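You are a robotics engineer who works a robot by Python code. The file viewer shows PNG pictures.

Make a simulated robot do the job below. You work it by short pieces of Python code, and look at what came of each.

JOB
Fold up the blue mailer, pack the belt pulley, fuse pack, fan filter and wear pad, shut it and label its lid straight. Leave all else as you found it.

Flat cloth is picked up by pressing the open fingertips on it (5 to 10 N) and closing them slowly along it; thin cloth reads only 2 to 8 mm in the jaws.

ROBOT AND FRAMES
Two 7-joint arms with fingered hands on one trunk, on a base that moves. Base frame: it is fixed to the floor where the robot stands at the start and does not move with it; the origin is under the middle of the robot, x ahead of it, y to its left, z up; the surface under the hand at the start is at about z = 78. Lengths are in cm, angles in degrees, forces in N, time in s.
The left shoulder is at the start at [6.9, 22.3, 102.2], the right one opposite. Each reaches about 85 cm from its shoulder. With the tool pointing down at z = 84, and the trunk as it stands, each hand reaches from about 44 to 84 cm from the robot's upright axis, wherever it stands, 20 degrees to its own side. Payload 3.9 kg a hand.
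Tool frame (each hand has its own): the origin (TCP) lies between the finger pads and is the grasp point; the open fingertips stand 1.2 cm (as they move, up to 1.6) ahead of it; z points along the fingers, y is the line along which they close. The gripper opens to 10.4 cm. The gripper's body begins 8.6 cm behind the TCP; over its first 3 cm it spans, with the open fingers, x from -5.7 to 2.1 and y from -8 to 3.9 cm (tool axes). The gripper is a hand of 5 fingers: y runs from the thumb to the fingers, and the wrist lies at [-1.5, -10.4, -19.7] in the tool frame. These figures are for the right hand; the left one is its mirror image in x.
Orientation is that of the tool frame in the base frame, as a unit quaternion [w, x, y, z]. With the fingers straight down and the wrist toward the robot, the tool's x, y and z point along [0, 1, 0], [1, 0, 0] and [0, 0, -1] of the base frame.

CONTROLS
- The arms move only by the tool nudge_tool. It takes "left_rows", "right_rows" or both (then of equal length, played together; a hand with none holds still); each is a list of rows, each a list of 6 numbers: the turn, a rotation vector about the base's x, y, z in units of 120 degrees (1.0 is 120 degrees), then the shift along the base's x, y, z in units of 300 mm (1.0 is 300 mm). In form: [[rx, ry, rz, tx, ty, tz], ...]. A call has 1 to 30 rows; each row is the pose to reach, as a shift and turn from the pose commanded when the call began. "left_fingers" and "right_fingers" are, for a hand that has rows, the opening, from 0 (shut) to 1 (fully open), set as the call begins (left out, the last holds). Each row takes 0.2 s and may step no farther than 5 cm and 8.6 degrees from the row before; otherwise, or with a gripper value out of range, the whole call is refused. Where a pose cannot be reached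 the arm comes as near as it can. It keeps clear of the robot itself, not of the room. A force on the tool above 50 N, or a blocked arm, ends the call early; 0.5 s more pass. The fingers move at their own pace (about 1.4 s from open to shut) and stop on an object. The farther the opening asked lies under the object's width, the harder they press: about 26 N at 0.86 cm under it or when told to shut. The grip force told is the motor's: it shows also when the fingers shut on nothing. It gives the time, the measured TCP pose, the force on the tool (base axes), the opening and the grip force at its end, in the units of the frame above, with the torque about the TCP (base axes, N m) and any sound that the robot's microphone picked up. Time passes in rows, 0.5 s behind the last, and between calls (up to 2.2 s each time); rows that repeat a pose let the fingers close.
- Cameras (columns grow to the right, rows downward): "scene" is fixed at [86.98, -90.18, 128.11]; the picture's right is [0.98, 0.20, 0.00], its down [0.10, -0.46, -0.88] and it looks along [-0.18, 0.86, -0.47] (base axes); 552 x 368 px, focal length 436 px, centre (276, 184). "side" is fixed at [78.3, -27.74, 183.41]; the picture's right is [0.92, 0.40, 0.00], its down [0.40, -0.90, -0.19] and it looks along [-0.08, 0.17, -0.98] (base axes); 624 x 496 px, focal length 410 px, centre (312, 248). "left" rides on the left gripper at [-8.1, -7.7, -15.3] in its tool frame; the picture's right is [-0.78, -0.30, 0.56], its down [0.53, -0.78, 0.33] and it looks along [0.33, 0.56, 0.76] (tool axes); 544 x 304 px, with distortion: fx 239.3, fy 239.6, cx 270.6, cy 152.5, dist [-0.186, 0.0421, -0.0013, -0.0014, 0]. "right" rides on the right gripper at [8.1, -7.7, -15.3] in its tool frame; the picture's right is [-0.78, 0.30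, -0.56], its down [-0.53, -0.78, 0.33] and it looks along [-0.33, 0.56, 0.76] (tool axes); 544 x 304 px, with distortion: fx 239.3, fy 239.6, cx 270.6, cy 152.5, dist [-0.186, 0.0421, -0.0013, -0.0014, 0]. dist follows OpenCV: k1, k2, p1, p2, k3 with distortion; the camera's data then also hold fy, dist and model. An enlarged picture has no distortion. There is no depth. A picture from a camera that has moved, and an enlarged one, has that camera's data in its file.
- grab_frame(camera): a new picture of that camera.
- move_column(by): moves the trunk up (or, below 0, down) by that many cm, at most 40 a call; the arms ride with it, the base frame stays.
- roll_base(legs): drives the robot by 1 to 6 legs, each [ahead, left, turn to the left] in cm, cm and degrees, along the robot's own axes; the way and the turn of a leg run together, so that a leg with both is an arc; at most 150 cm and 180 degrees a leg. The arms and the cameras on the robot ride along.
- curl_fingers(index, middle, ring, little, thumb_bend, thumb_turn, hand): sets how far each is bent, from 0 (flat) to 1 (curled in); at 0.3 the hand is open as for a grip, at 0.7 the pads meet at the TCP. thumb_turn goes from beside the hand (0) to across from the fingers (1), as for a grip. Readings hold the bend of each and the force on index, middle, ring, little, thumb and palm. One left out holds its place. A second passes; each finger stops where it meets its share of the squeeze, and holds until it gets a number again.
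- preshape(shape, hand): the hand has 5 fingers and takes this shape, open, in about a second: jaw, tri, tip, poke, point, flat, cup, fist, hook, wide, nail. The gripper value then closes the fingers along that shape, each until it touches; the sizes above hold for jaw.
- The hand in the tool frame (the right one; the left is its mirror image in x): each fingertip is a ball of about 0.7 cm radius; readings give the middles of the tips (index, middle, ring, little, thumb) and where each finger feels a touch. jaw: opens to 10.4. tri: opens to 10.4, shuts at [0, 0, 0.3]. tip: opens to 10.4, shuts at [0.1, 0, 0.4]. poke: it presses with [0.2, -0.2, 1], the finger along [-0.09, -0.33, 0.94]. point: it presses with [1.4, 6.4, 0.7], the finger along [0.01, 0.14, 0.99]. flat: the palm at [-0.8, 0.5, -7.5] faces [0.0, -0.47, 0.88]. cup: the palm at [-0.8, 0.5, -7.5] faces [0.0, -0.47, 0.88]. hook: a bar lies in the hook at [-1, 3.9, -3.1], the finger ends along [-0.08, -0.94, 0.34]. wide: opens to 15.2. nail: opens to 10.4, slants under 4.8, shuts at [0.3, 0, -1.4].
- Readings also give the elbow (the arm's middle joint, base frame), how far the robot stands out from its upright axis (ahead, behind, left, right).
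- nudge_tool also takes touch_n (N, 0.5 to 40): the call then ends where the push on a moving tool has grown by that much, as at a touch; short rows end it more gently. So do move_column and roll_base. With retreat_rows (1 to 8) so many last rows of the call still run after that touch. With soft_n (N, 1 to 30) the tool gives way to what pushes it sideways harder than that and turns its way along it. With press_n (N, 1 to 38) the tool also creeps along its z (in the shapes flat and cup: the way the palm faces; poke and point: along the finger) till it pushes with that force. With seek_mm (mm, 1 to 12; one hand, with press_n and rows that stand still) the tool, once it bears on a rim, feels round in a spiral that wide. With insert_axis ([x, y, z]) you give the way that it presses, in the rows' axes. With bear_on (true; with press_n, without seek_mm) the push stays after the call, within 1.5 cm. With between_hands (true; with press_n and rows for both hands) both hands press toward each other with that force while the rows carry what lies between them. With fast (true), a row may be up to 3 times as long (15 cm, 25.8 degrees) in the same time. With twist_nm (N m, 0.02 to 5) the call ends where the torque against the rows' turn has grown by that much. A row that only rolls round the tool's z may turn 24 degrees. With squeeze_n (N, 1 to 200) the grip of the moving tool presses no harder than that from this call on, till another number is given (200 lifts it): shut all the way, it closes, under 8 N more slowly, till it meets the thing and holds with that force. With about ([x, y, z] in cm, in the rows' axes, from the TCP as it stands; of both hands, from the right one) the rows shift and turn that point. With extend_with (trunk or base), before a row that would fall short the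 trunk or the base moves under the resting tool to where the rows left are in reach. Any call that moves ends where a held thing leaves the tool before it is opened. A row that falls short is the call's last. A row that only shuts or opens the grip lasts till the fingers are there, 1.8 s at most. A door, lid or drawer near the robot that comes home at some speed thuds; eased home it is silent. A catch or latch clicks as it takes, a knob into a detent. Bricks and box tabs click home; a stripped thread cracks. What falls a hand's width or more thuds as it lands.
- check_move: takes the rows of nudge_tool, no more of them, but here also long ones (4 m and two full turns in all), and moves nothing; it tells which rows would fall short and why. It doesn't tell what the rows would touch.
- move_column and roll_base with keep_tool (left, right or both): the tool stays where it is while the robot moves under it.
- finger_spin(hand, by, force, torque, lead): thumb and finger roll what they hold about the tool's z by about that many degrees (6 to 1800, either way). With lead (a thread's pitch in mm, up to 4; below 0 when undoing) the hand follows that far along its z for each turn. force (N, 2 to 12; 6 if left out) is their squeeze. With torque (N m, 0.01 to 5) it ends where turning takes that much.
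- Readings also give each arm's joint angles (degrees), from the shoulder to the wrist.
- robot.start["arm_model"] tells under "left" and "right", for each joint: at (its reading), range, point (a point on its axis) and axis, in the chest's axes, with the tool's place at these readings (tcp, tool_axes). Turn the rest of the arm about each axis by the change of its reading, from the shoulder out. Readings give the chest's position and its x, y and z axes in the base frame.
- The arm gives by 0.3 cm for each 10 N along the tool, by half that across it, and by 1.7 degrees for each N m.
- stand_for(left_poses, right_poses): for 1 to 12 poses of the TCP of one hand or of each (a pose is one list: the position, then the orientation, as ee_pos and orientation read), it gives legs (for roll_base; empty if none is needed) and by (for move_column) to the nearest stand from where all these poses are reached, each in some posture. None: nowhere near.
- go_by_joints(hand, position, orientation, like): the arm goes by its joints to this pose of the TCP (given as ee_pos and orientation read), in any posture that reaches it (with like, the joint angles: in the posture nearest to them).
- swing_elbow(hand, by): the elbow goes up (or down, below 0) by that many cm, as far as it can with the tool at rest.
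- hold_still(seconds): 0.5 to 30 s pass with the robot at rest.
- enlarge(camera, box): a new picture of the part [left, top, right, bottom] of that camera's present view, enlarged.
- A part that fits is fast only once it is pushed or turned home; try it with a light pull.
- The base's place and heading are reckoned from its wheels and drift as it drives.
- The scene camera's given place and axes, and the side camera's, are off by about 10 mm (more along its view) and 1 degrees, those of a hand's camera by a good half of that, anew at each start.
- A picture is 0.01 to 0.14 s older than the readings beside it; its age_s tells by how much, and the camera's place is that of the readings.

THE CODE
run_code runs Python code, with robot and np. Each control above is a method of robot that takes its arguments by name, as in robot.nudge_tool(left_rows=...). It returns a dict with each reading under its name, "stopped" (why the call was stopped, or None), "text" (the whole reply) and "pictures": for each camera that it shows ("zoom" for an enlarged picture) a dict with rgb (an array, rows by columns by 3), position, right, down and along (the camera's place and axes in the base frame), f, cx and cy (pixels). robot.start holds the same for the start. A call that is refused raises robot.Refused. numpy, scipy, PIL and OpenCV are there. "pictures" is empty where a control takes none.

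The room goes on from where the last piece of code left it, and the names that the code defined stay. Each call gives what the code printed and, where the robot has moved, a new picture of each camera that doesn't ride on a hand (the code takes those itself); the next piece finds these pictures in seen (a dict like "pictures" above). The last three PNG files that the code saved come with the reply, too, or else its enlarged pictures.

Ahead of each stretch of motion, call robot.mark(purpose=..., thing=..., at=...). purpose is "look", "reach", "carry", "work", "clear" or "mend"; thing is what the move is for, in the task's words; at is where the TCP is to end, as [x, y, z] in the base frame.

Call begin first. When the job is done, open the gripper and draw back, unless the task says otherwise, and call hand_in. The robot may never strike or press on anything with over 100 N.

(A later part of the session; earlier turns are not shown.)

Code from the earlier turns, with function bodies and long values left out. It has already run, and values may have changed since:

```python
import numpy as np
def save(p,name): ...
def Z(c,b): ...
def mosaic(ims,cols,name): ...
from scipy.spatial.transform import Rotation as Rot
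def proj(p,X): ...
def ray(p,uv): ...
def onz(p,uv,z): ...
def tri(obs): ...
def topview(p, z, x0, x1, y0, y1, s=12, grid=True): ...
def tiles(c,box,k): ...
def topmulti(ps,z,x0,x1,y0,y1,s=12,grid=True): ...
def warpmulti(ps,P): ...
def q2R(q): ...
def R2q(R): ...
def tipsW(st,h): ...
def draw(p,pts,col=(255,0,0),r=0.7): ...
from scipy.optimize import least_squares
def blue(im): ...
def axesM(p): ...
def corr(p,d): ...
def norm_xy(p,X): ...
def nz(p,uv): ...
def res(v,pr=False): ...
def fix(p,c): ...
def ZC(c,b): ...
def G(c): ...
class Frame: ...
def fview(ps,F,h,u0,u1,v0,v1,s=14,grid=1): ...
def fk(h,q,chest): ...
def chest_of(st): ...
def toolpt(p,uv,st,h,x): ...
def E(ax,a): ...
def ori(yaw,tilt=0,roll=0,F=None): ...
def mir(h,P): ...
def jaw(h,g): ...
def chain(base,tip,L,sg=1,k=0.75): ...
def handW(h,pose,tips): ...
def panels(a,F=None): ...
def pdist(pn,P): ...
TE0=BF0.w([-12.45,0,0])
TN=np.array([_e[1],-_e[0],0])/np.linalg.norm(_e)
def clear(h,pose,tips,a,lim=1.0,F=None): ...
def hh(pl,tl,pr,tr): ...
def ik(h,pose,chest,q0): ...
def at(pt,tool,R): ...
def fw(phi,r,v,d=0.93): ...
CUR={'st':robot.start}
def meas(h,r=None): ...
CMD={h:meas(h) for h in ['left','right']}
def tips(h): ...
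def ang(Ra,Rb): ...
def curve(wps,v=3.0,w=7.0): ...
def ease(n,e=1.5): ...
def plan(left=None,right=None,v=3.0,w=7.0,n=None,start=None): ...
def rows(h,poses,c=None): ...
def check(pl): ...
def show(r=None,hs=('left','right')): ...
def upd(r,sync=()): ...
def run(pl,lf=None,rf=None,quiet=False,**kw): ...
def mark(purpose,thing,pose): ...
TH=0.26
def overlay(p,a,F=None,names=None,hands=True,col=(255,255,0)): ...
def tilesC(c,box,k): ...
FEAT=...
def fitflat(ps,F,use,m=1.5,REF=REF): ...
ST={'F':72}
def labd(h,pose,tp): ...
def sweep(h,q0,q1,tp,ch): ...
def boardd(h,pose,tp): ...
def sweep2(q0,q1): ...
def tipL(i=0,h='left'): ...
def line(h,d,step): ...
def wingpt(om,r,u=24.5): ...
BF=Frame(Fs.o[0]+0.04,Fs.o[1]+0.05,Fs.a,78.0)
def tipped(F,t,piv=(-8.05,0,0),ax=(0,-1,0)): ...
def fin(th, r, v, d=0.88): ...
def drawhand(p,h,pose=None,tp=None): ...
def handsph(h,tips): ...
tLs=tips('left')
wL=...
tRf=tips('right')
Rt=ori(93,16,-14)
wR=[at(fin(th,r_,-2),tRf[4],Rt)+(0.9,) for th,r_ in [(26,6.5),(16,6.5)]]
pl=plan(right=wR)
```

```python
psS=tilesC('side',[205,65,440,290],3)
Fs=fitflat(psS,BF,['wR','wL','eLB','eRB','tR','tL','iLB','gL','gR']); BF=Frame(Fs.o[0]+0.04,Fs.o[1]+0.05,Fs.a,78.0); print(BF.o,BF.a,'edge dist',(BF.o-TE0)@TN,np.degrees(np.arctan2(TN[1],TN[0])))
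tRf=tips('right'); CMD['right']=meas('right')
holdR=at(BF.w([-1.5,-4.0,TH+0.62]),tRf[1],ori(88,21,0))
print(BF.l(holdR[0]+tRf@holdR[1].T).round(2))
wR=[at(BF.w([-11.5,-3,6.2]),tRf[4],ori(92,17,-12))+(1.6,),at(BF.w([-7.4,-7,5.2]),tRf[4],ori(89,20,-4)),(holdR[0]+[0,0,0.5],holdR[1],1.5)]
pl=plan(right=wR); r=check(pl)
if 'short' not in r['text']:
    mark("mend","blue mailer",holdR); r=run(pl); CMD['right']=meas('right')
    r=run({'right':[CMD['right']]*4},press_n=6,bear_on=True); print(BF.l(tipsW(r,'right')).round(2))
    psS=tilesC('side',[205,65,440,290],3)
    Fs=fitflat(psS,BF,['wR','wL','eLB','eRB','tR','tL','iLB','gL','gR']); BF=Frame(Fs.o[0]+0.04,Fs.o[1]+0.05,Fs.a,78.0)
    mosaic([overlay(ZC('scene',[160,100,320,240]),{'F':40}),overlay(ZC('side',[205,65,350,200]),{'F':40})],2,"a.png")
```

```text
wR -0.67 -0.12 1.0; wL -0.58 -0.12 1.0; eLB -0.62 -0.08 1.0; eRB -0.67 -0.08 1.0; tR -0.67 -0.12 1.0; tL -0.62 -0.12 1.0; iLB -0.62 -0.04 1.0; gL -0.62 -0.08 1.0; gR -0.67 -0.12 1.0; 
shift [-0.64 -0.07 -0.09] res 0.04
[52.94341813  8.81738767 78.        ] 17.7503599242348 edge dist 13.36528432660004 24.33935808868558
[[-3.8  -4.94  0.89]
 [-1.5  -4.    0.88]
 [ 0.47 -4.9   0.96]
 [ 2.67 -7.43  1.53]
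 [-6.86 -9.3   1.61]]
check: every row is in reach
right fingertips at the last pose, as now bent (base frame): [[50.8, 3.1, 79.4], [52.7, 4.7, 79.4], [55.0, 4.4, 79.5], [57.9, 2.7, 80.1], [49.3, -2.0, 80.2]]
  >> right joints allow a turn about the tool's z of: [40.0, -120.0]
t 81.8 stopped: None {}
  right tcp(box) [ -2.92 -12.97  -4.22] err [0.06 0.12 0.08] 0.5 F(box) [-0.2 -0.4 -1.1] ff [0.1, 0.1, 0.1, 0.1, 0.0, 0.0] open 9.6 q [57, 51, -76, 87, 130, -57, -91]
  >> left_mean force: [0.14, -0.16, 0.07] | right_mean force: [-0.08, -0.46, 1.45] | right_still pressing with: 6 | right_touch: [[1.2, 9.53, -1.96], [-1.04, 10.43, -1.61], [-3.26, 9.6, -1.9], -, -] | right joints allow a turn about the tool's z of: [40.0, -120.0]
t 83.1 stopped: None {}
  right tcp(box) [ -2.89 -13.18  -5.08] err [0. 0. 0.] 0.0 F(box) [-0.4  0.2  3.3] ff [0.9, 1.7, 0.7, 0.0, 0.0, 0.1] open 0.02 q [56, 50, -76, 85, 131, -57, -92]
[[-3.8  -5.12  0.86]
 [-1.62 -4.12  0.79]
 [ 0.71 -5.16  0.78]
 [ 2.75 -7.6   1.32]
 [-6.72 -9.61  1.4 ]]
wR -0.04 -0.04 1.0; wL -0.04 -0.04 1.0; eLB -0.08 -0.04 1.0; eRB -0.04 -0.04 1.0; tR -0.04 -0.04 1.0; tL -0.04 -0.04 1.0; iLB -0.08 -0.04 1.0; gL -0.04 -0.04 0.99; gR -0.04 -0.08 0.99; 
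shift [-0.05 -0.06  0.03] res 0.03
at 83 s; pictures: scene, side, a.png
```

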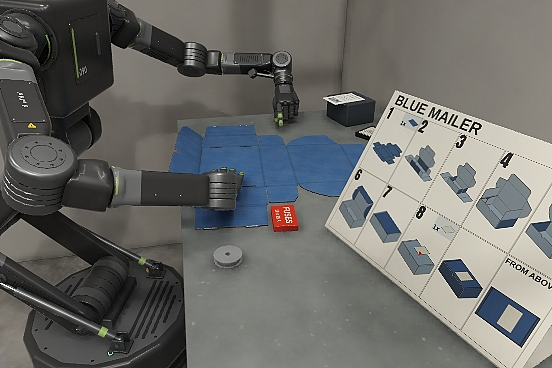

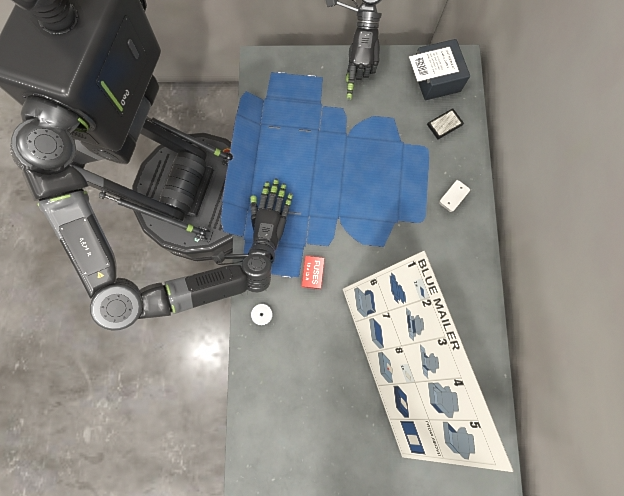

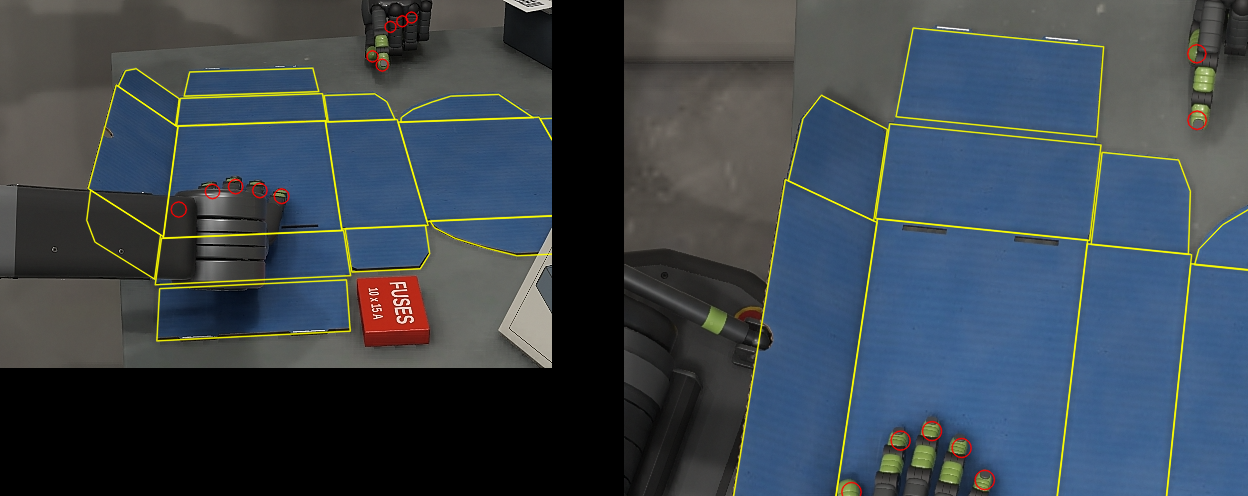

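```python
rx,ry,rh=CUR['st']['robot x, y, heading']
da=24.3-BF.a; c0=BF.o[:2]; c1=c0-TN[:2]*((BF.o-TE0)@TN-4.0)
Rz=E('z',da)[:2,:2]; rp=c1+Rz@(np.array([rx,ry])-c0); d=E('z',-rh)[:2,:2]@(rp-[rx,ry]); print(c1,rp,d,da)
tcp=meas('right')[0]; robot.mark(purpose="mend",thing="blue mailer",at=[round(float(x),1) for x in np.r_[c1+Rz@(tcp[:2]-c0),tcp[2]]])
r=upd(robot.roll_base(legs=[[float(d[0]),float(d[1]),float(da)]]),('left','right')); print(r['robot x, y, heading'])
psS=tilesC('side',[170,65,440,290],3)
Fs=fitflat(psS,Frame(c1[0],c1[1],24.3),['wR','wL','eLB','eRB','tR','tL','iLB','gL','gR'],2.0); BF=Frame(Fs.o[0],Fs.o[1],Fs.a,78.0); print(BF.o,BF.a,'edge dist',(BF.o-TE0)@TN); show()
print(BF.l(tipsW(r,'right')).round(2),tipL().round(2))
mosaic([overlay(ZC('scene',[110,100,320,240]),{'F':40}),overlay(ZC('side',[170,50,370,210]),{'F':40})],2,"a.png")
```

```text
[44.41999116  4.93663109] [ 2.58384983 -5.0046048 ] [-8.80871805 -7.52187052] 6.5191425804580945
  >> right_touch: [[1.19, 9.41, -1.94], [-1.14, 10.39, -1.56], [-3.32, 9.55, -1.76], -, [4.68, 5.9, -3.88]]
[3.71, -5.1, 14.8]
wR 2.0 -2.0 0.12; wL 2.0 2.0 -0.54; eLB 1.96 1.83 0.7; eRB 0.62 -2.0 0.51; tR 1.42 -2.0 -1.03; tL -2.0 -0.04 0.31; iLB -0.33 -0.29 0.1; gL -0.75 2.0 -0.17; gR 0.62 -2.0 -0.33; 
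shift [ 1.3   0.39 -1.9 ] res 1.93
[45.44350444  5.82773263 78.        ] 22.39929148770384 edge dist 5.299802699360396
t 88.3 stopped: None {}
  left tcp(box) [14.48 30.15 -1.31] err [0. 0. 0.] 0.0 F(box) [-0.7  0.2 -0.7] ff [0.1, 0.1, 0.1, 0.0, 0.0, 0.0] open 5.05 q [51, 43, -34, 58, 102, -83, -85]
  right tcp(box) [ -3.37 -14.15  -5.03] err [0. 0. 0.] 0.0 F(box) [ 1.1 -0.4  4.8] ff [2.2, 2.1, 0.5, 0.0, 0.5, 0.0] open 0.02 q [56, 50, -76, 85, 131, -57, -92]
[[-4.520e+00 -6.170e+00  8.200e-01]
 [-2.230e+00 -5.070e+00  8.500e-01]
 [-1.000e-02 -5.960e+00  9.100e-01]
 [ 2.100e+00 -8.440e+00  1.400e+00]
 [-7.420e+00 -1.066e+01  1.610e+00]] [13.6  21.29  3.17]
at 88 s; pictures: scene, side, a.png
```

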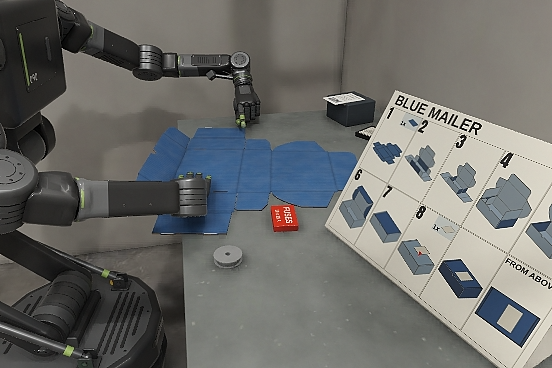

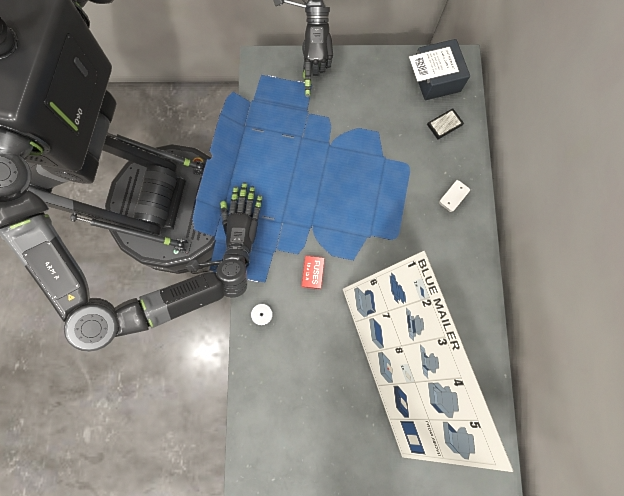

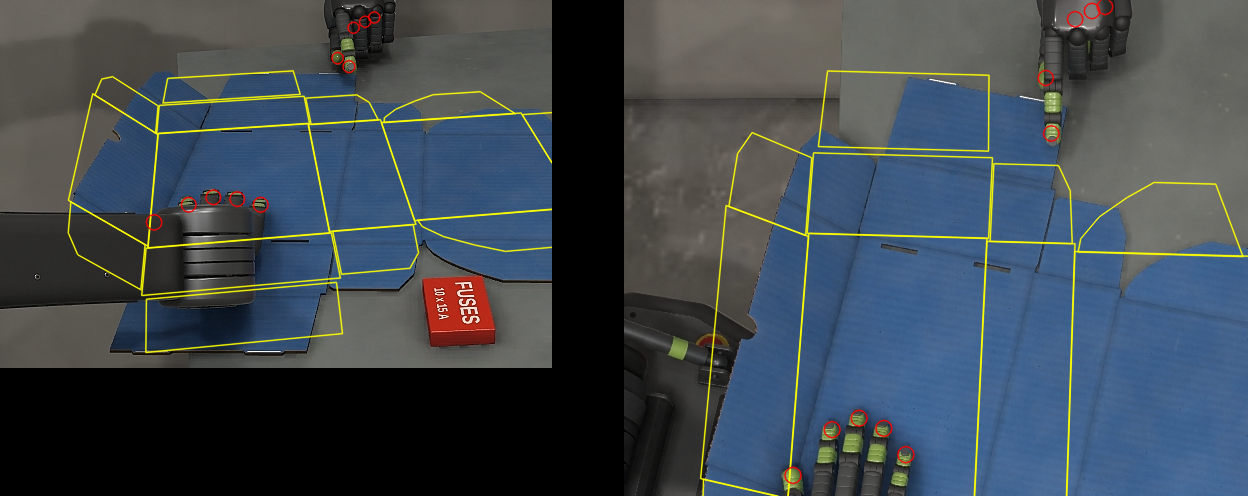

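```python
sd=G('side')
a_=onz(sd,(257.5,131),78.26); b_=onz(sd,(409,172),78.26)
psS=tilesC('side',[170,65,440,290],3)
z_=ZC('side',[170,50,370,210]); s1=onz(z_,(899-624,249),78.26); s2=onz(z_,(992-624,267),78.26)
a0=np.degrees(np.arctan2(*(s2-s1)[[1,0]])); F_=Frame(0,0,a0); o=(s1+s2)/2-F_.R@[0,12,0]; print(o,a0)
Fs=fitflat(psS,Frame(o[0],o[1],a0),['sLB','wR','wL','eLB','eRB','tR','tL','gL','gR'],2.0)
Fs=fitflat(psS,Fs,['sLB','wR','wL','eLB','eRB','tR','tL','gL','gR'],1.0); BF=Fs; print(BF.o,BF.a,'edge dist',(BF.o-TE0)@TN)
T=tipsW(CUR['st'],'right'); print(BF.l(T).round(2),((T-TE0)@TN).round(2),tipL().round(2))
print(clear('left',meas('left'),tips('left'),{'F':40}))
mosaic([overlay(ZC('scene',[110,100,320,240]),{'F':40}),overlay(ZC('side',[170,50,370,210]),{'F':40}),overlay(G('left'),{'F':40}),overlay(G('right'),{'F':40})],2,"a.png")
```

```text
[48.14954847  5.47287865 78.26      ] 12.33373056796305
sLB -0.04 -0.08 0.98; wR -0.17 -0.21 1.0; wL 0.0 -0.17 1.0; eLB 0.0 -0.12 1.0; eRB -0.17 -0.12 1.0; tR -0.08 -0.25 1.0; tL -0.04 -0.25 1.0; gL 0.0 -0.12 1.0; gR -0.12 -0.17 1.0; 
shift [-0.08 -0.07 -0.25] res 0.04
sLB 0.0 0.0 0.99; wR 0.0 0.0 1.0; wL 0.0 0.0 1.0; eLB 0.0 0.0 1.0; eRB 0.0 0.0 1.0; tR 0.0 -0.04 1.0; tL 0.0 0.0 1.0; gL 0.0 0.0 0.99; gR 0.0 0.0 1.0; 
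shift [-0.   -0.   -0.01] res 0.03
[48.09098019  5.38717281 78.        ] 12.074982128895991 edge dist 7.530399335532838
[[ -5.83  -5.89   0.82]
 [ -3.79  -4.41   0.85]
 [ -1.44  -4.88   0.91]
 [  1.09  -6.94   1.4 ]
 [ -7.88 -10.83   1.61]] [ 0.58  2.89  5.08  7.12 -2.47] [ 7.06 24.37  3.17]
{'table': ('thumb2', 0.73)}
at 88 s; pictures: a.png
```

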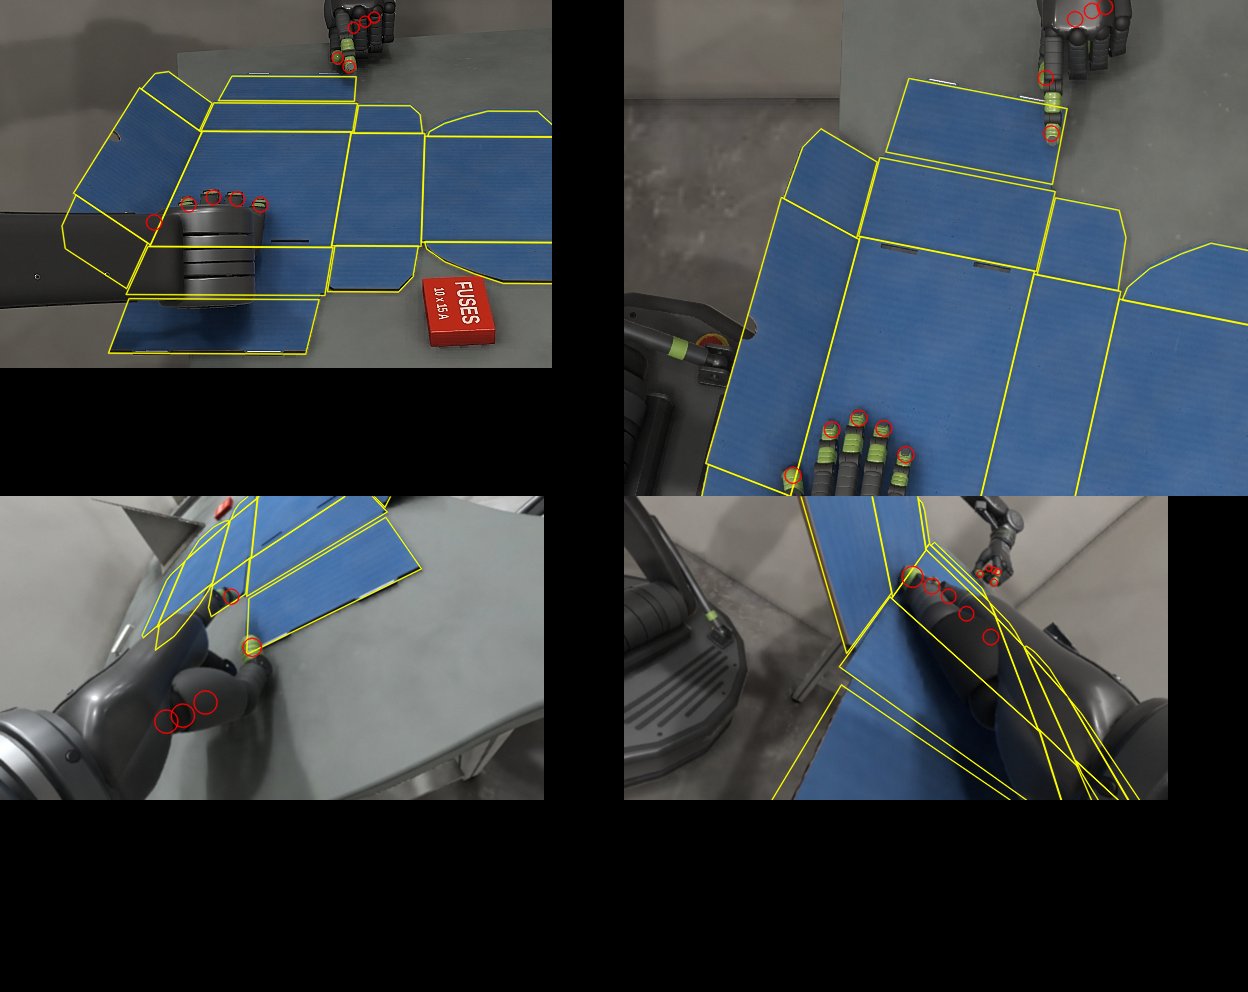

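```python
robot.mark(purpose="reach",thing="blue mailer back wall",at=[round(float(x),1) for x in at(BF.w([14,22.3,3]),tips('left')[0],ori(-88,12))[0]])
r=upd(robot.roll_base(legs=[[5.5,0.5,-2.5]],keep_tool='right'),('left','right')); print(r['robot x, y, heading']); show()
psS=tilesC('side',[170,65,440,290],3)
BF=fitflat(psS,BF,['sLB','wR','wL','eLB','eRB','tR','tL','gL','gR'],1.0); print(BF.o,BF.a,'edge dist',(BF.o-TE0)@TN)
T=tipsW(CUR['st'],'right'); print(BF.l(T).round(2),((T-TE0)@TN).round(2),tipL().round(2))
mosaic([overlay(ZC('scene',[110,90,320,230]),{'F':40}),overlay(ZC('side',[270,60,370,140]),{'F':40}),overlay(G('left'),{'F':40}),overlay(ZC('side',[205,175,285,240]),{'F':40})],2,"a.png")
```

```text
>> right_touch: [-, [-1.02, 10.35, -1.26], -, -, -]
[8.74, -3.46, 12.4]
t 90.7 stopped: None {}
  left tcp(box) [13.23 31.5  -1.42] err [0. 0. 0.] 0.0 F(box) [ 0.2 -0.  -1.4] ff [0.1, 0.1, 0.0, 0.0, 0.0, 0.1] open 5.05 q [51, 43, -34, 57, 102, -83, -85]
  right tcp(box) [ -3.34 -13.53  -4.8 ] err [0. 0. 0.] 0.0 F(box) [-1.1 -0.9  2.6] ff [0.1, 2.8, 0.1, 0.0, 0.1, 0.0] open 9.58 q [52, 54, -76, 96, 128, -53, -90]
sLB 0.0 0.0 0.99; wR 0.0 0.0 1.0; wL 0.0 0.0 1.0; eLB 0.0 0.0 1.0; eRB 0.0 0.0 1.0; tR 0.04 0.0 1.0; tL 0.0 0.0 1.0; gL 0.04 0.0 0.99; gR 0.0 0.0 0.99; 
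shift [ 0.01 -0.    0.  ] res 0.03
[48.09975743  5.38886334 78.        ] 12.075456221398733 edge dist 7.539093198833084
[[ -5.85  -5.91   1.12]
 [ -3.76  -4.51   0.92]
 [ -1.51  -5.06   1.15]
 [  1.06  -7.01   1.68]
 [ -7.93 -10.84   1.87]] [ 0.56  2.91  4.98  7.09 -2.51] [13.54 22.6   3.05]
at 91 s; pictures: scene, side, a.png
```

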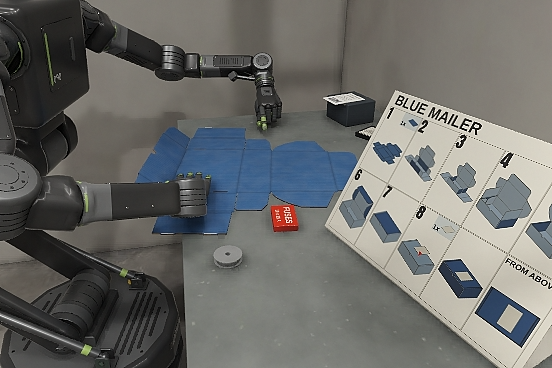

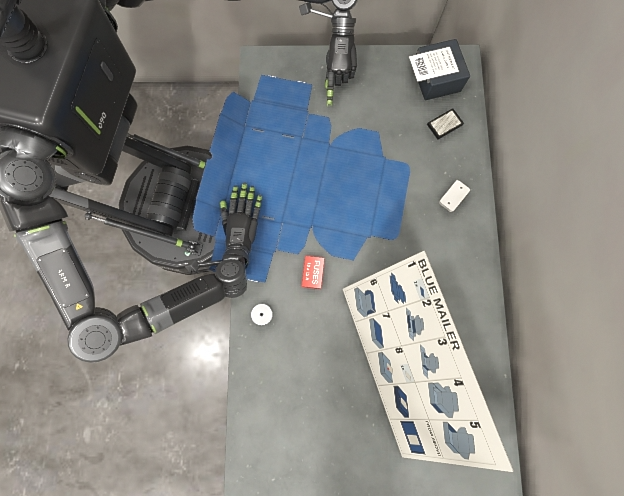

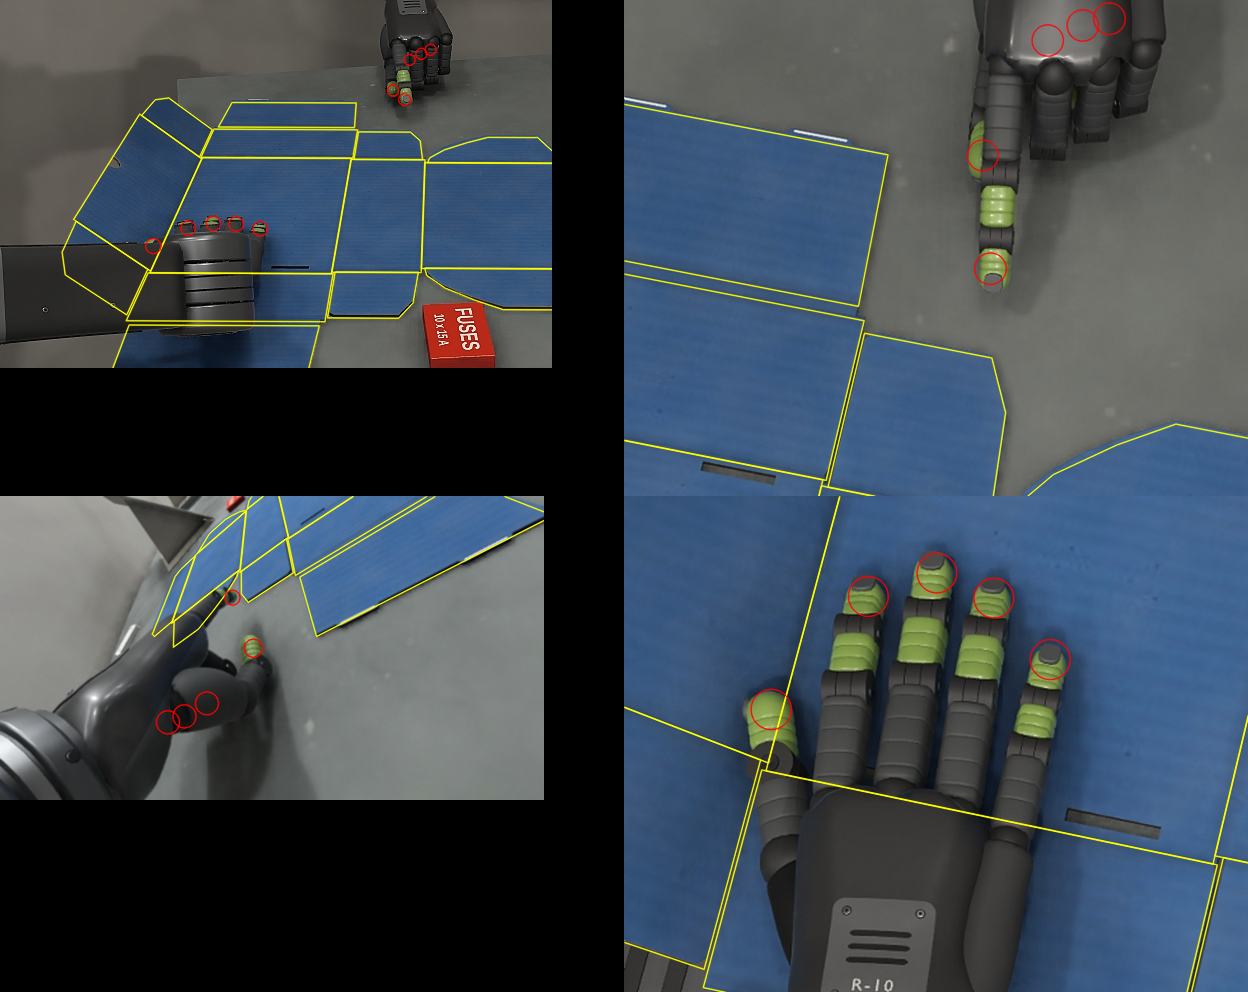

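```python
tRf=tips('right'); m0=meas('right'); CMD['right']=m0; HOLD0=m0
TD=np.array([-TN[1],TN[0],0])
def rolled(a): return Rot.from_rotvec(-np.radians(a)*TD).as_matrix()@m0[1]
th0=m0[0]+m0[1]@tRf[4]
wR=[at(th0+[0,0,-0.3]+BF.R@[0.1,-0.2,0],tRf[4],rolled(16)),at(th0+[0,0,-0.9]+BF.R@[0.2,-0.4,0],tRf[4],rolled(32)),at(th0+[0,0,-1.85]+BF.R@[0.25,-0.4,0],tRf[4],rolled(36))+(0.5,)]
pl=plan(right=wR); print(BF.l(pl['right'][-1][0]+tRf@pl['right'][-1][1].T).round(2)); print([clear('right',p,tRf,{'F':40},0.3) for p in pl['right'][-3:]]); r=check(pl)
if 'short' not in r['text']:
    mark("work","blue mailer",pl['right'][-1]); r=run(pl); print(BF.l(tipsW(r,'right')).round(2))
    mosaic([ZC('scene',[130,90,370,250])['rgb'],G('left')['rgb']],2,"a.png")
```

```text
[[ -5.74  -6.35   1.22]
 [ -3.97  -5.01   2.44]
 [ -2.25  -5.67   3.84]
 [ -0.36  -7.77   5.51]
 [ -7.68 -11.24   0.02]]
[{'base': ('thumb3', 0.1), 'F': ('thumb3', 0.07), 'SR': ('thumb1', -0.01)}, {'base': ('thumb3', -0.63), 'F': ('thumb3', -0.43), 'FR': ('thumb3', 0.05), 'SR': ('thumb1', -0.68)}, {'base': ('thumb3', -0.8), 'F': ('thumb3', -0.38), 'FR': ('thumb3', 0.09), 'SR': ('thumb1', -1.01), 'table': ('thumb1', 0.22)}]
check: every row is in reach
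right fingertips at the last pose, as now bent (base frame): [[43.8, -2.0, 79.1], [45.2, -0.3, 80.3], [47.2, -0.6, 81.8], [49.4, -2.3, 83.5], [43.1, -7.1, 77.9]]
  >> right_touch: [-, -, -, -, [4.25, 5.54, -4.19]] | right joints allow a turn about the tool's z of: [180.0, -210.0]
t 92.6 stopped: None {}
  right tcp(box) [ -0.03 -13.34  -2.84] err [-0.03 -0.09  0.24] 0.7 F(box) [-1.4  0.5  7.1] ff [0.0, 0.0, 0.0, 0.1, 6.5, 0.1] open 9.58 q [38, 60, -63, 104, 132, -38, -127]
[[ -5.73  -6.46   1.58]
 [ -4.08  -5.12   2.94]
 [ -2.2   -5.81   4.16]
 [ -0.3   -7.92   5.79]
 [ -7.42 -11.23   0.56]]
at 93 s; pictures: scene, side, a.png
```

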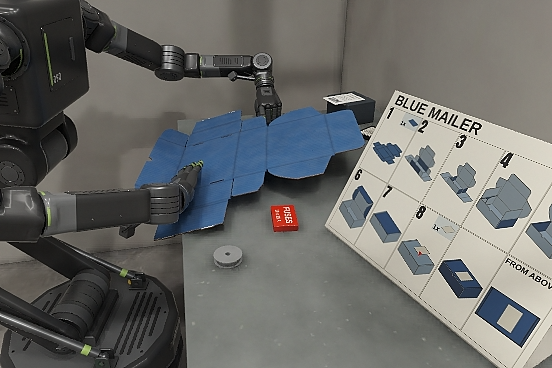

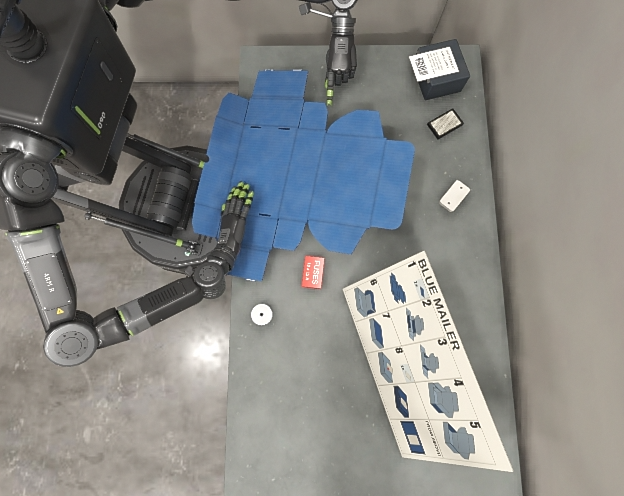

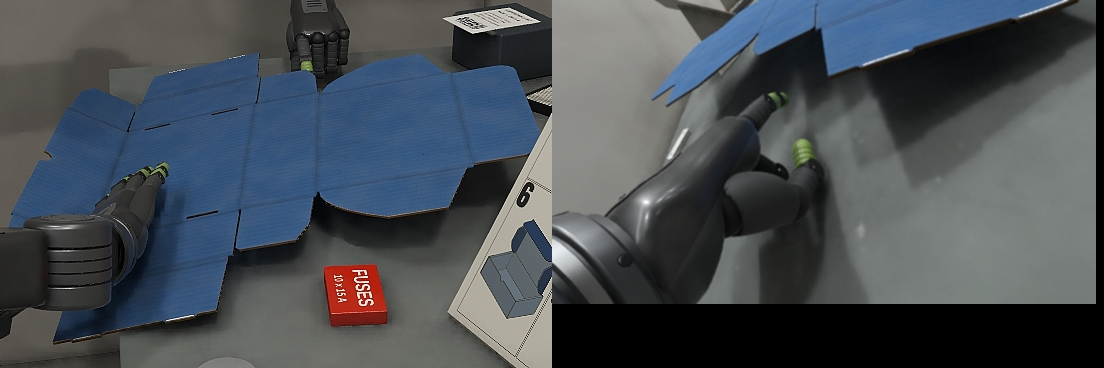

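```python
a=ZC('side',[285,85,365,150]); b=ZC('scene',[225,100,315,160]); c=ZC('left',[150,0,330,100])
def tipedge(F,t):
    G_=Frame(0,0,F.a); Rl=Rot.from_rotvec(-np.radians(t)*TD).as_matrix(); G_.R=Rl@F.R; p=np.r_[TE0[:2],78.0]; G_.o=p+Rl@(F.o-p); return G_
Ft=tipedge(BF,13); At={'F':40,'B':-4,'lid':-3}
mosaic([overlay(p,At,Ft) for p in (a,b,c,ZC('scene',[130,90,370,250]))],2,"a.png")
```

```text
at 93 s; pictures: a.png
```

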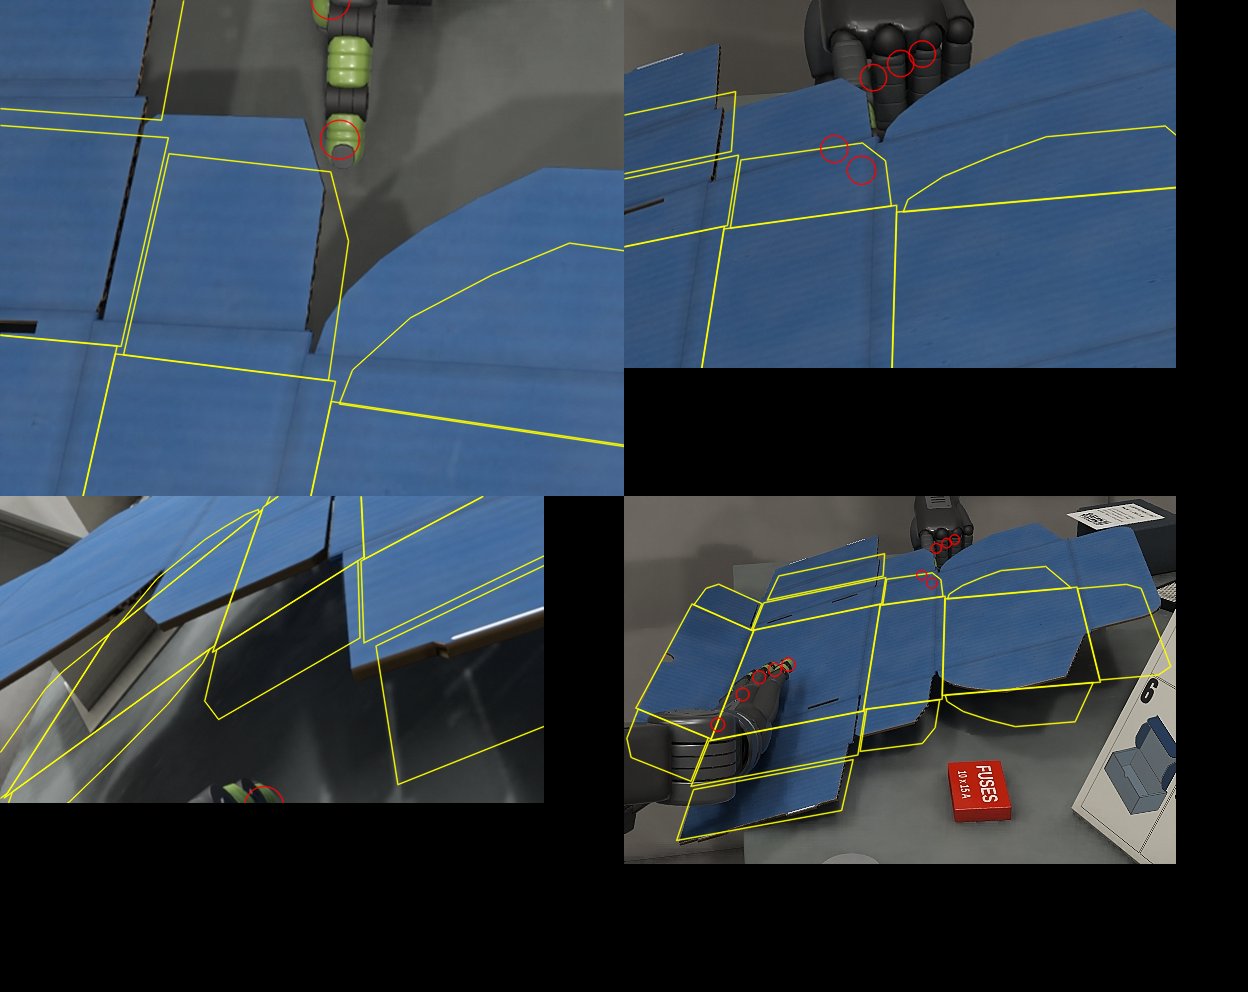

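```python
X,e=tri([(a,(304,119)),(b,(216,80)),(c,(163,133))]); print(BF.l(X).round(2),e)
for t in [19,21,23]:
    o,ex,ey,n,poly=panels({'F':40},tipedge(BF,t))['BL']; print(t,BF.l(o+poly[2,0]*ex+poly[2,1]*ey).round(2))
Ft=tipedge(BF,21.5); tLs=tips('left')
for yaw,t,h_ in [(-90,16,3.0),(-90,22,3.8),(-90,26,4.4)]:
    ps_=at(BF.w([14.2,9.5,h_]),tLs[0],ori(yaw,t)); q,e=ik('left',ps_,chest_of(CUR['st']),CUR['st']['left_joint angles']); print(t,clear('left',ps_,tLs,{'F':40},1.5,Ft),q.round(),e)
mosaic([overlay(p,{'F':40},Ft) for p in (a,b,c,ZC('scene',[130,90,370,250]))],2,"a.png")
```

```text
[12.68 19.73  8.7 ] [array([0.2, 0.4]), array([ 0.4, -1.1]), array([1.6, 0.2])]
19 [12.84 19.69  8.49]
21 [12.54 19.63  9.34]
23 [12.2  19.56 10.17]
16 {'table': ('thumb2', -0.01)} [ 56.  28. -39.  51.  99. -83. -86.] 0.0004320380439676278
22 {'IL': ('cam', 1.19), 'table': ('thumb2', -0.08)} [ 55.  27. -37.  47. 103. -84. -91.] 0.0006795396017263347
26 {'IL': ('cam', 1.11), 'table': ('thumb2', -0.05)} [ 55.  26. -35.  44. 105. -85. -93.] 0.0008947164368065914
at 93 s; pictures: a.png
```

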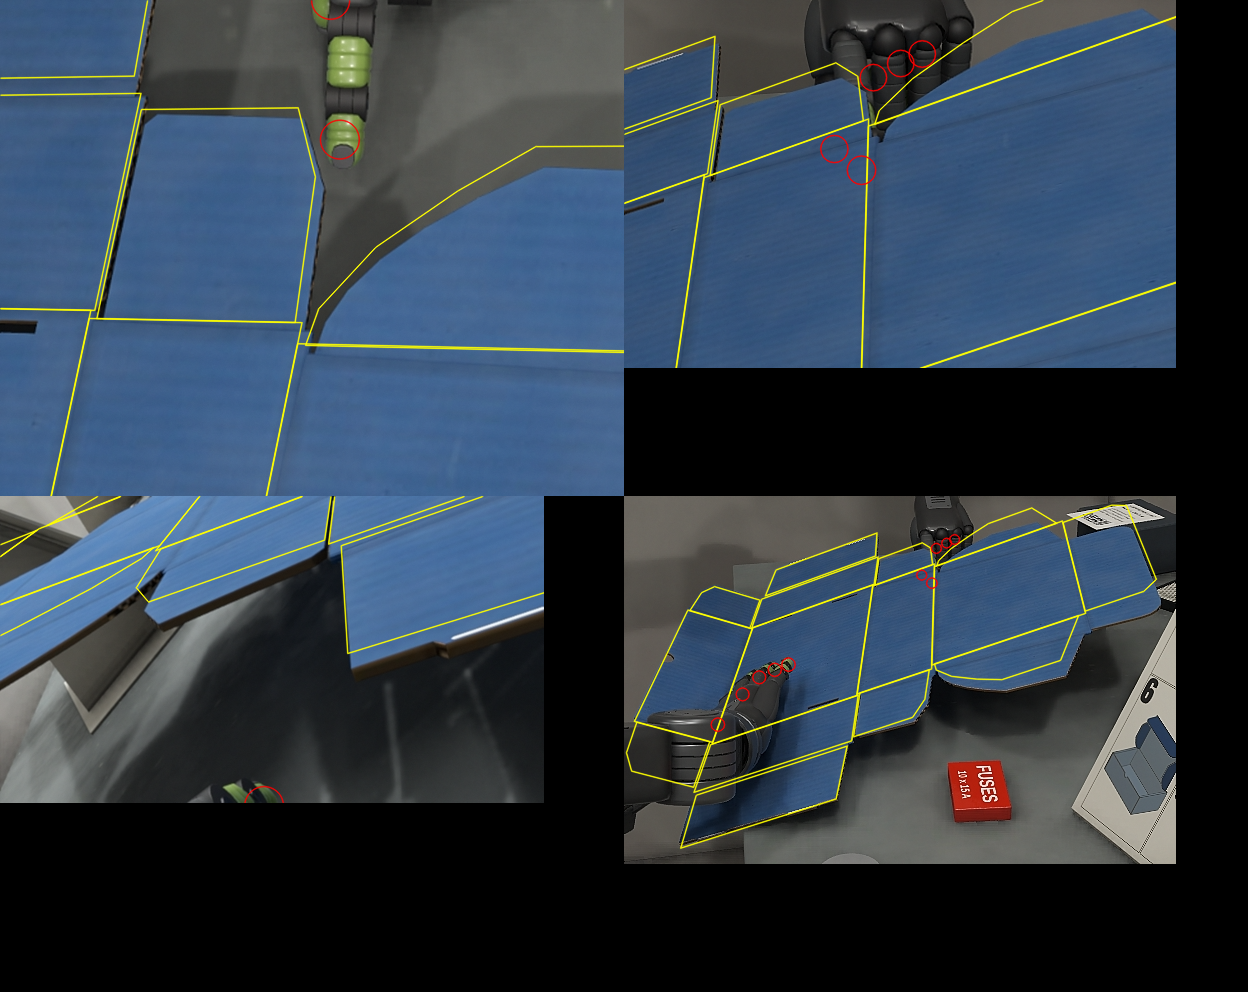

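```python
def bw(phi,r,v,d=0.82):
    c,s=np.cos(np.radians(phi)),np.sin(np.radians(phi)); return BF.w([8.05+r*c+d*s,v,TH/2+r*s-d*c])
chs=chest_of(CUR['st']); q=np.array(CUR['st']['left_joint angles'])
for phi,r_,v,yaw,t in [(40,6.6,10.3,-92,18),(55,6.6,10,-96,23),(70,6.6,10,-99,22),(85,6.6,9.7,-102,14),(100,6.6,9.3,-100,4),(115,6.6,9,-95,-5),(128,6.6,9,-90,-10),(140,6.6,9,-86,-12)]:
    ps_=at(bw(phi,r_,v),tLs[0],ori(yaw,t)); q,e=ik('left',ps_,chs,q); print(phi,BF.l(bw(phi,r_,v)).round(1),clear('left',ps_,tLs,{'F':40,'B':phi},0.8),labd('left',ps_,tLs),q.round(),round(e,2))
holdR=(HOLD0[0]+[0,0,-0.8],HOLD0[1])
for phi in [135,140]: print(clear('right',holdR,tRf,{'F':40,'B':phi,'lid':5},2))
```

```text
40 [13.6 10.3  3.7] {'B': ('index2', -0.78), 'BL': ('index2', -0.6), 'lid': ('index2', -0.3), 'WL': ('index2', -0.23), 'table': ('thumb2', 0.44)} 10.7 [ 57.  28. -38.  49. 101. -86. -89.] 0.0
55 [12.5 10.   5.1] {'B': ('index2', -0.7), 'BL': ('index2', -0.45), 'lid': ('index2', -0.39), 'WL': ('index2', -0.73)} 9.8 [ 58.  26. -37.  44. 104. -90. -95.] 0.0
70 [11.1 10.   6.1] {'B': ('index2', -0.22), 'BL': ('index2', -0.04), 'lid': ('index2', -0.19), 'WL': ('index1', -0.29)} 10.5 [ 58.  27. -38.  48. 104. -92. -93.] 0.0
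85 [9.4 9.7 6.6] {'B': ('index3', 0.03), 'BL': ('thumb2', 0.6), 'lid': ('index2', 0.1), 'WL': ('index2', 0.19)} 13.6 [ 59.  30. -41.  58. 100. -93. -86.] 0.0
100 [7.7 9.3 6.8] {'B': ('index3', 0.03), 'BL': ('thumb2', 0.13), 'lid': ('index2', 0.39), 'WL': ('index2', 0.76)} 18.9 [ 58.  35. -43.  73.  94. -91. -73.] 0.0
115 [6.  9.  6.5] {'B': ('index3', 0.03), 'BL': ('thumb2', 0.0), 'lid': ('index3', 0.54)} 24.2 [ 57.  39. -44.  87.  87. -90. -59.] 0.0
128 [4.6 9.  5.8] {'B': ('index3', 0.03), 'BL': ('thumb3', 0.42), 'lid': ('index3', 0.7)} 27.4 [ 56.  42. -45.  96.  83. -89. -48.] 0.0
140 [3.5 9.  5. ] {'B': ('index3', 0.03), 'BL': ('thumb3', 0.71)} 29.1 [ 54.  44. -46. 101.  80. -88. -42.] 0.0
{'base': ('middle3', -0.66), 'F': ('thumb3', -0.07), 'B': ('little1', 1.91), 'FR': ('thumb3', 0.34), 'BR': ('palm', 0.33), 'SR': ('thumb1', -0.52), 'IR': ('thumb1', 0.35), 'table': ('middle3', -0.54)}
{'base': ('middle3', -0.66), 'F': ('thumb3', -0.07), 'B': ('little1', 1.34), 'FR': ('thumb3', 0.34), 'BR': ('palm', -0.17), 'lid': ('little1', 1.76), 'WR': ('palm', 1.59), 'SR': ('thumb1', -0.52), 'IR': ('thumb1', 0.35), 'table': ('middle3', -0.54)}
at 93 s; pictures: none, as the robot has not moved
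```

```python
CMD['left']=meas('left')
pl=plan([at(BF.w([14.0,16,3.6]),tLs[0],ori(-89,16)),at(BF.w([14.0,10.3,3.7]),tLs[0],ori(-92,17))+(2.2,)],v=2.5)
print([clear('left',p,tLs,{'F':40},1.0,tipedge(BF,20)) for p in pl['left']]); r=check(pl)
if 'short' not in r['text']:
    mark("reach","blue mailer back wall",pl['left'][-1]); r=run(pl)
    h1=(HOLD0[0]+[0,0,-0.7]+BF.R@[0.3,0,0],Rot.from_rotvec(np.radians(3)*TD).as_matrix()@HOLD0[1])
    pl=plan(right=[at(th0+[0,0,-0.7]+BF.R@[0.3,-0.3,0],tRf[4],rolled(20)),h1],w=5)
    mark("work","blue mailer",h1); r=run(pl); show(r,('left',))
    r=run({'right':[CMD['right']]*6},press_n=25,bear_on=True); show(r,('left',)); print(BF.l(tipsW(r,'right')).round(2),tipL().round(2))
    mosaic([overlay(ZC('scene',[130,40,370,240]),{'F':40,'B':45}),overlay(ZC('side',[170,50,420,290]),{'F':40,'B':45}),G('left')['rgb']],2,"a.png")
```

```text
[{'table': ('thumb2', 0.63)}, {'table': ('thumb2', 0.61)}, {'table': ('thumb2', 0.6)}, {'table': ('thumb2', 0.58)}, {'table': ('thumb2', 0.56)}, {'BL': ('palm', 0.98), 'table': ('thumb2', 0.55)}, {'BL': ('palm', 0.78), 'table': ('thumb2', 0.54)}]
check: every row is in reach
left fingertips at the last pose, as now bent (base frame): [[59.8, 18.3, 81.7], [60.1, 29.3, 81.7], [61.4, 30.1, 82.2], [62.6, 30.4, 82.6], [58.1, 24.4, 80.0]]
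  >> right_touch: [-, -, -, -, [4.05, 5.63, -4.05]] | left joints allow a turn about the tool's z of: [30.0, -240.0]
t 95.9 stopped: None {}
  left tcp(box) [15.57 18.64 -1.75] err [ 0.04 -0.02 -0.24] 0.3 F(box) [-0.  -0.1  0.5] ff [0.2, 0.0, 0.1, 0.0, 0.0, 0.0] open 5.05 q [57, 28, -37, 49, 99, -86, -89]
  >> left_touch: [[-1.05, 7.09, -4.39], -, -, -, -] | right_touch: [-, [-1.11, 10.56, -1.62], [-3.23, 9.82, -2.29], [-5.64, 7.77, -3.63], -] | right joints allow a turn about the tool's z of: [40.0, -130.0]
t 98.3 stopped: None {}
  right tcp(box) [ -2.88 -13.54  -5.03] err [ 0.18 -0.01  0.47] 2.0 F(box) [-0.4 -1.5 10.6] ff [0.1, 1.8, 3.4, 5.4, 0.1, 0.0] open 9.58 q [52, 53, -75, 92, 131, -56, -91]
t 98.3 stopped: None {}
  left tcp(box) [15.59 18.75 -1.84] err [ 0.05  0.09 -0.33] 0.1 F(box) [-0.9 -0.6 -3. ] ff [4.8, 0.0, 0.1, 0.0, 0.0, 0.1] open 4.61 q [57, 28, -37, 49, 99, -86, -89]
  >> left_mean force: [0.28, 1.01, -5.42] | left_touch: [[-1.5, 8.04, -4.85], -, -, -, -] | right_mean force: [-0.09, -0.06, 18.97] | right_still pressing with: 25 | right_touch: [[1.03, 9.38, -1.98], [-1.16, 10.42, -1.61], [-3.25, 9.61, -2.14], [-5.59, 7.3, -3.25], -] | right joints allow a turn about the tool's z of: [40.0, -120.0]
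t 100.3 stopped: None {}
  right tcp(box) [ -2.75 -13.22  -5.56] err [0. 0. 0.] 0.0 F(box) [ 2.1  0.8 20.2] ff [0.7, 4.4, 6.1, 10.0, 0.0, 0.1] open 0.0 q [51, 52, -74, 91, 132, -56, -94]
t 100.3 stopped: None {}
  left tcp(box) [15.74 18.76 -1.89] err [ 0.21  0.11 -0.38] 0.5 F(box) [-0.1  0.4 -5.2] ff [7.4, 0.0, 0.1, 0.0, 0.0, 0.0] open 5.06 q [57, 28, -38, 49, 98, -86, -89]
[[ -5.09  -5.86   0.87]
 [ -3.03  -4.5    0.77]
 [ -0.71  -5.01   0.93]
 [  1.9   -7.     0.72]
 [ -7.08 -10.89   1.26]] [14.03 10.38  3.22]
at 101 s; pictures: scene, side, a.png
```

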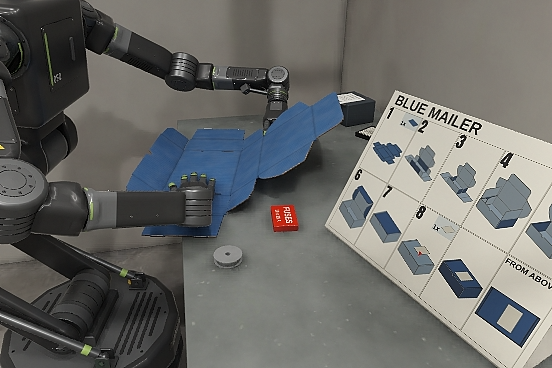

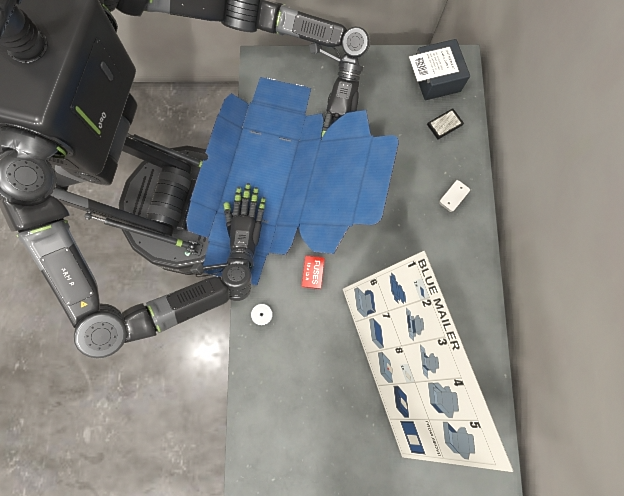

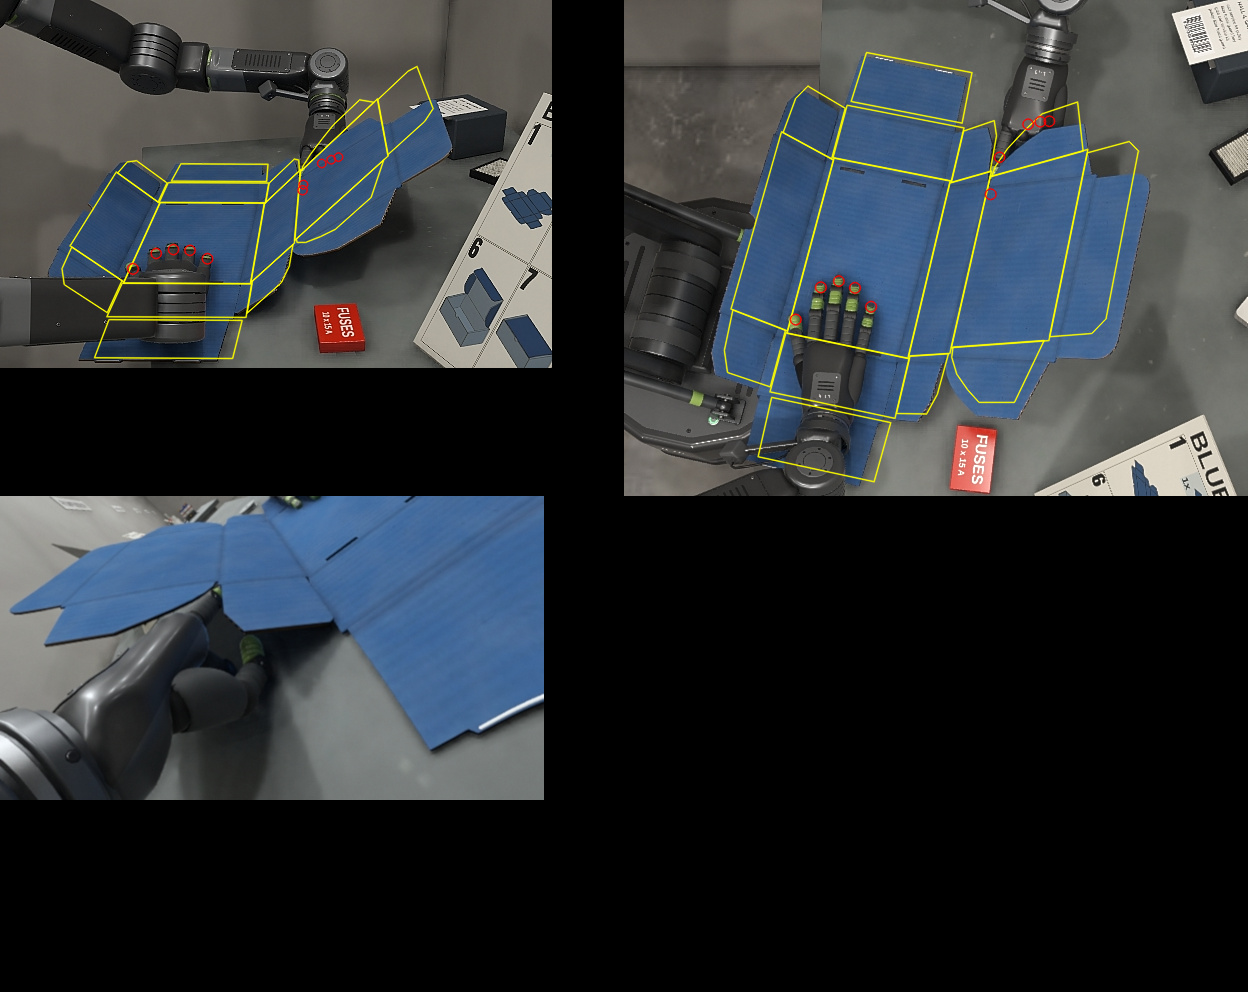

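```python
FEAT['iLF']=(-7.5,29); FEAT['sLF']=(-4.25,12); FEAT['iRB']=(7.5,-29)
def fitpts(obs,F,a,free=(),tip=False,pr=True):
    """obs: (pic,uv,panel,(x,y[,n]))  -> frame and angles"""
    def mk(x):
        F_=Frame(x[0],x[1],x[2]); k=3
        if tip: F_=tipedge(F_,x[3]); k=4
        a_=dict(a); a_.update({n:x[k+i] for i,n in enumerate(free)}); return F_,a_
    def f(x):
        F_,a_=mk(x); P=panels(a_,F_); r=[]
        for p,uv,nm,xy in obs:
            o,ex,ey,n,_=P[nm]; X=o+xy[0]*ex+xy[1]*ey+(xy[2] if len(xy)>2 else 0)*n
            r+=list((proj(p,X)-uv)*((X-p['position'])@p['along'])/p['f'])
        return np.r_[r,(x-x0)*0.002]
    x0=np.r_[F.o[:2],F.a,[0] if tip else [],[a.get(n,0) for n in free]]
    s_=least_squares(f,x0,loss='soft_l1',f_scale=0.15)
    if pr: print('fit',s_.x.round(2),'res',np.abs(s_.fun[:2*len(obs)]).reshape(-1,2).max(1).round(2))
    return mk(s_.x)
a=ZC('side',[225,70,375,190]); b=ZC('scene',[170,85,350,205]); c=ZC('left',[120,0,400,160]); d=ZC('side',[215,160,400,295])
mosaic([a['rgb'],b['rgb'],c['rgb'],d['rgb']],2,"a.png")
```

```text
at 101 s; pictures: a.png
```

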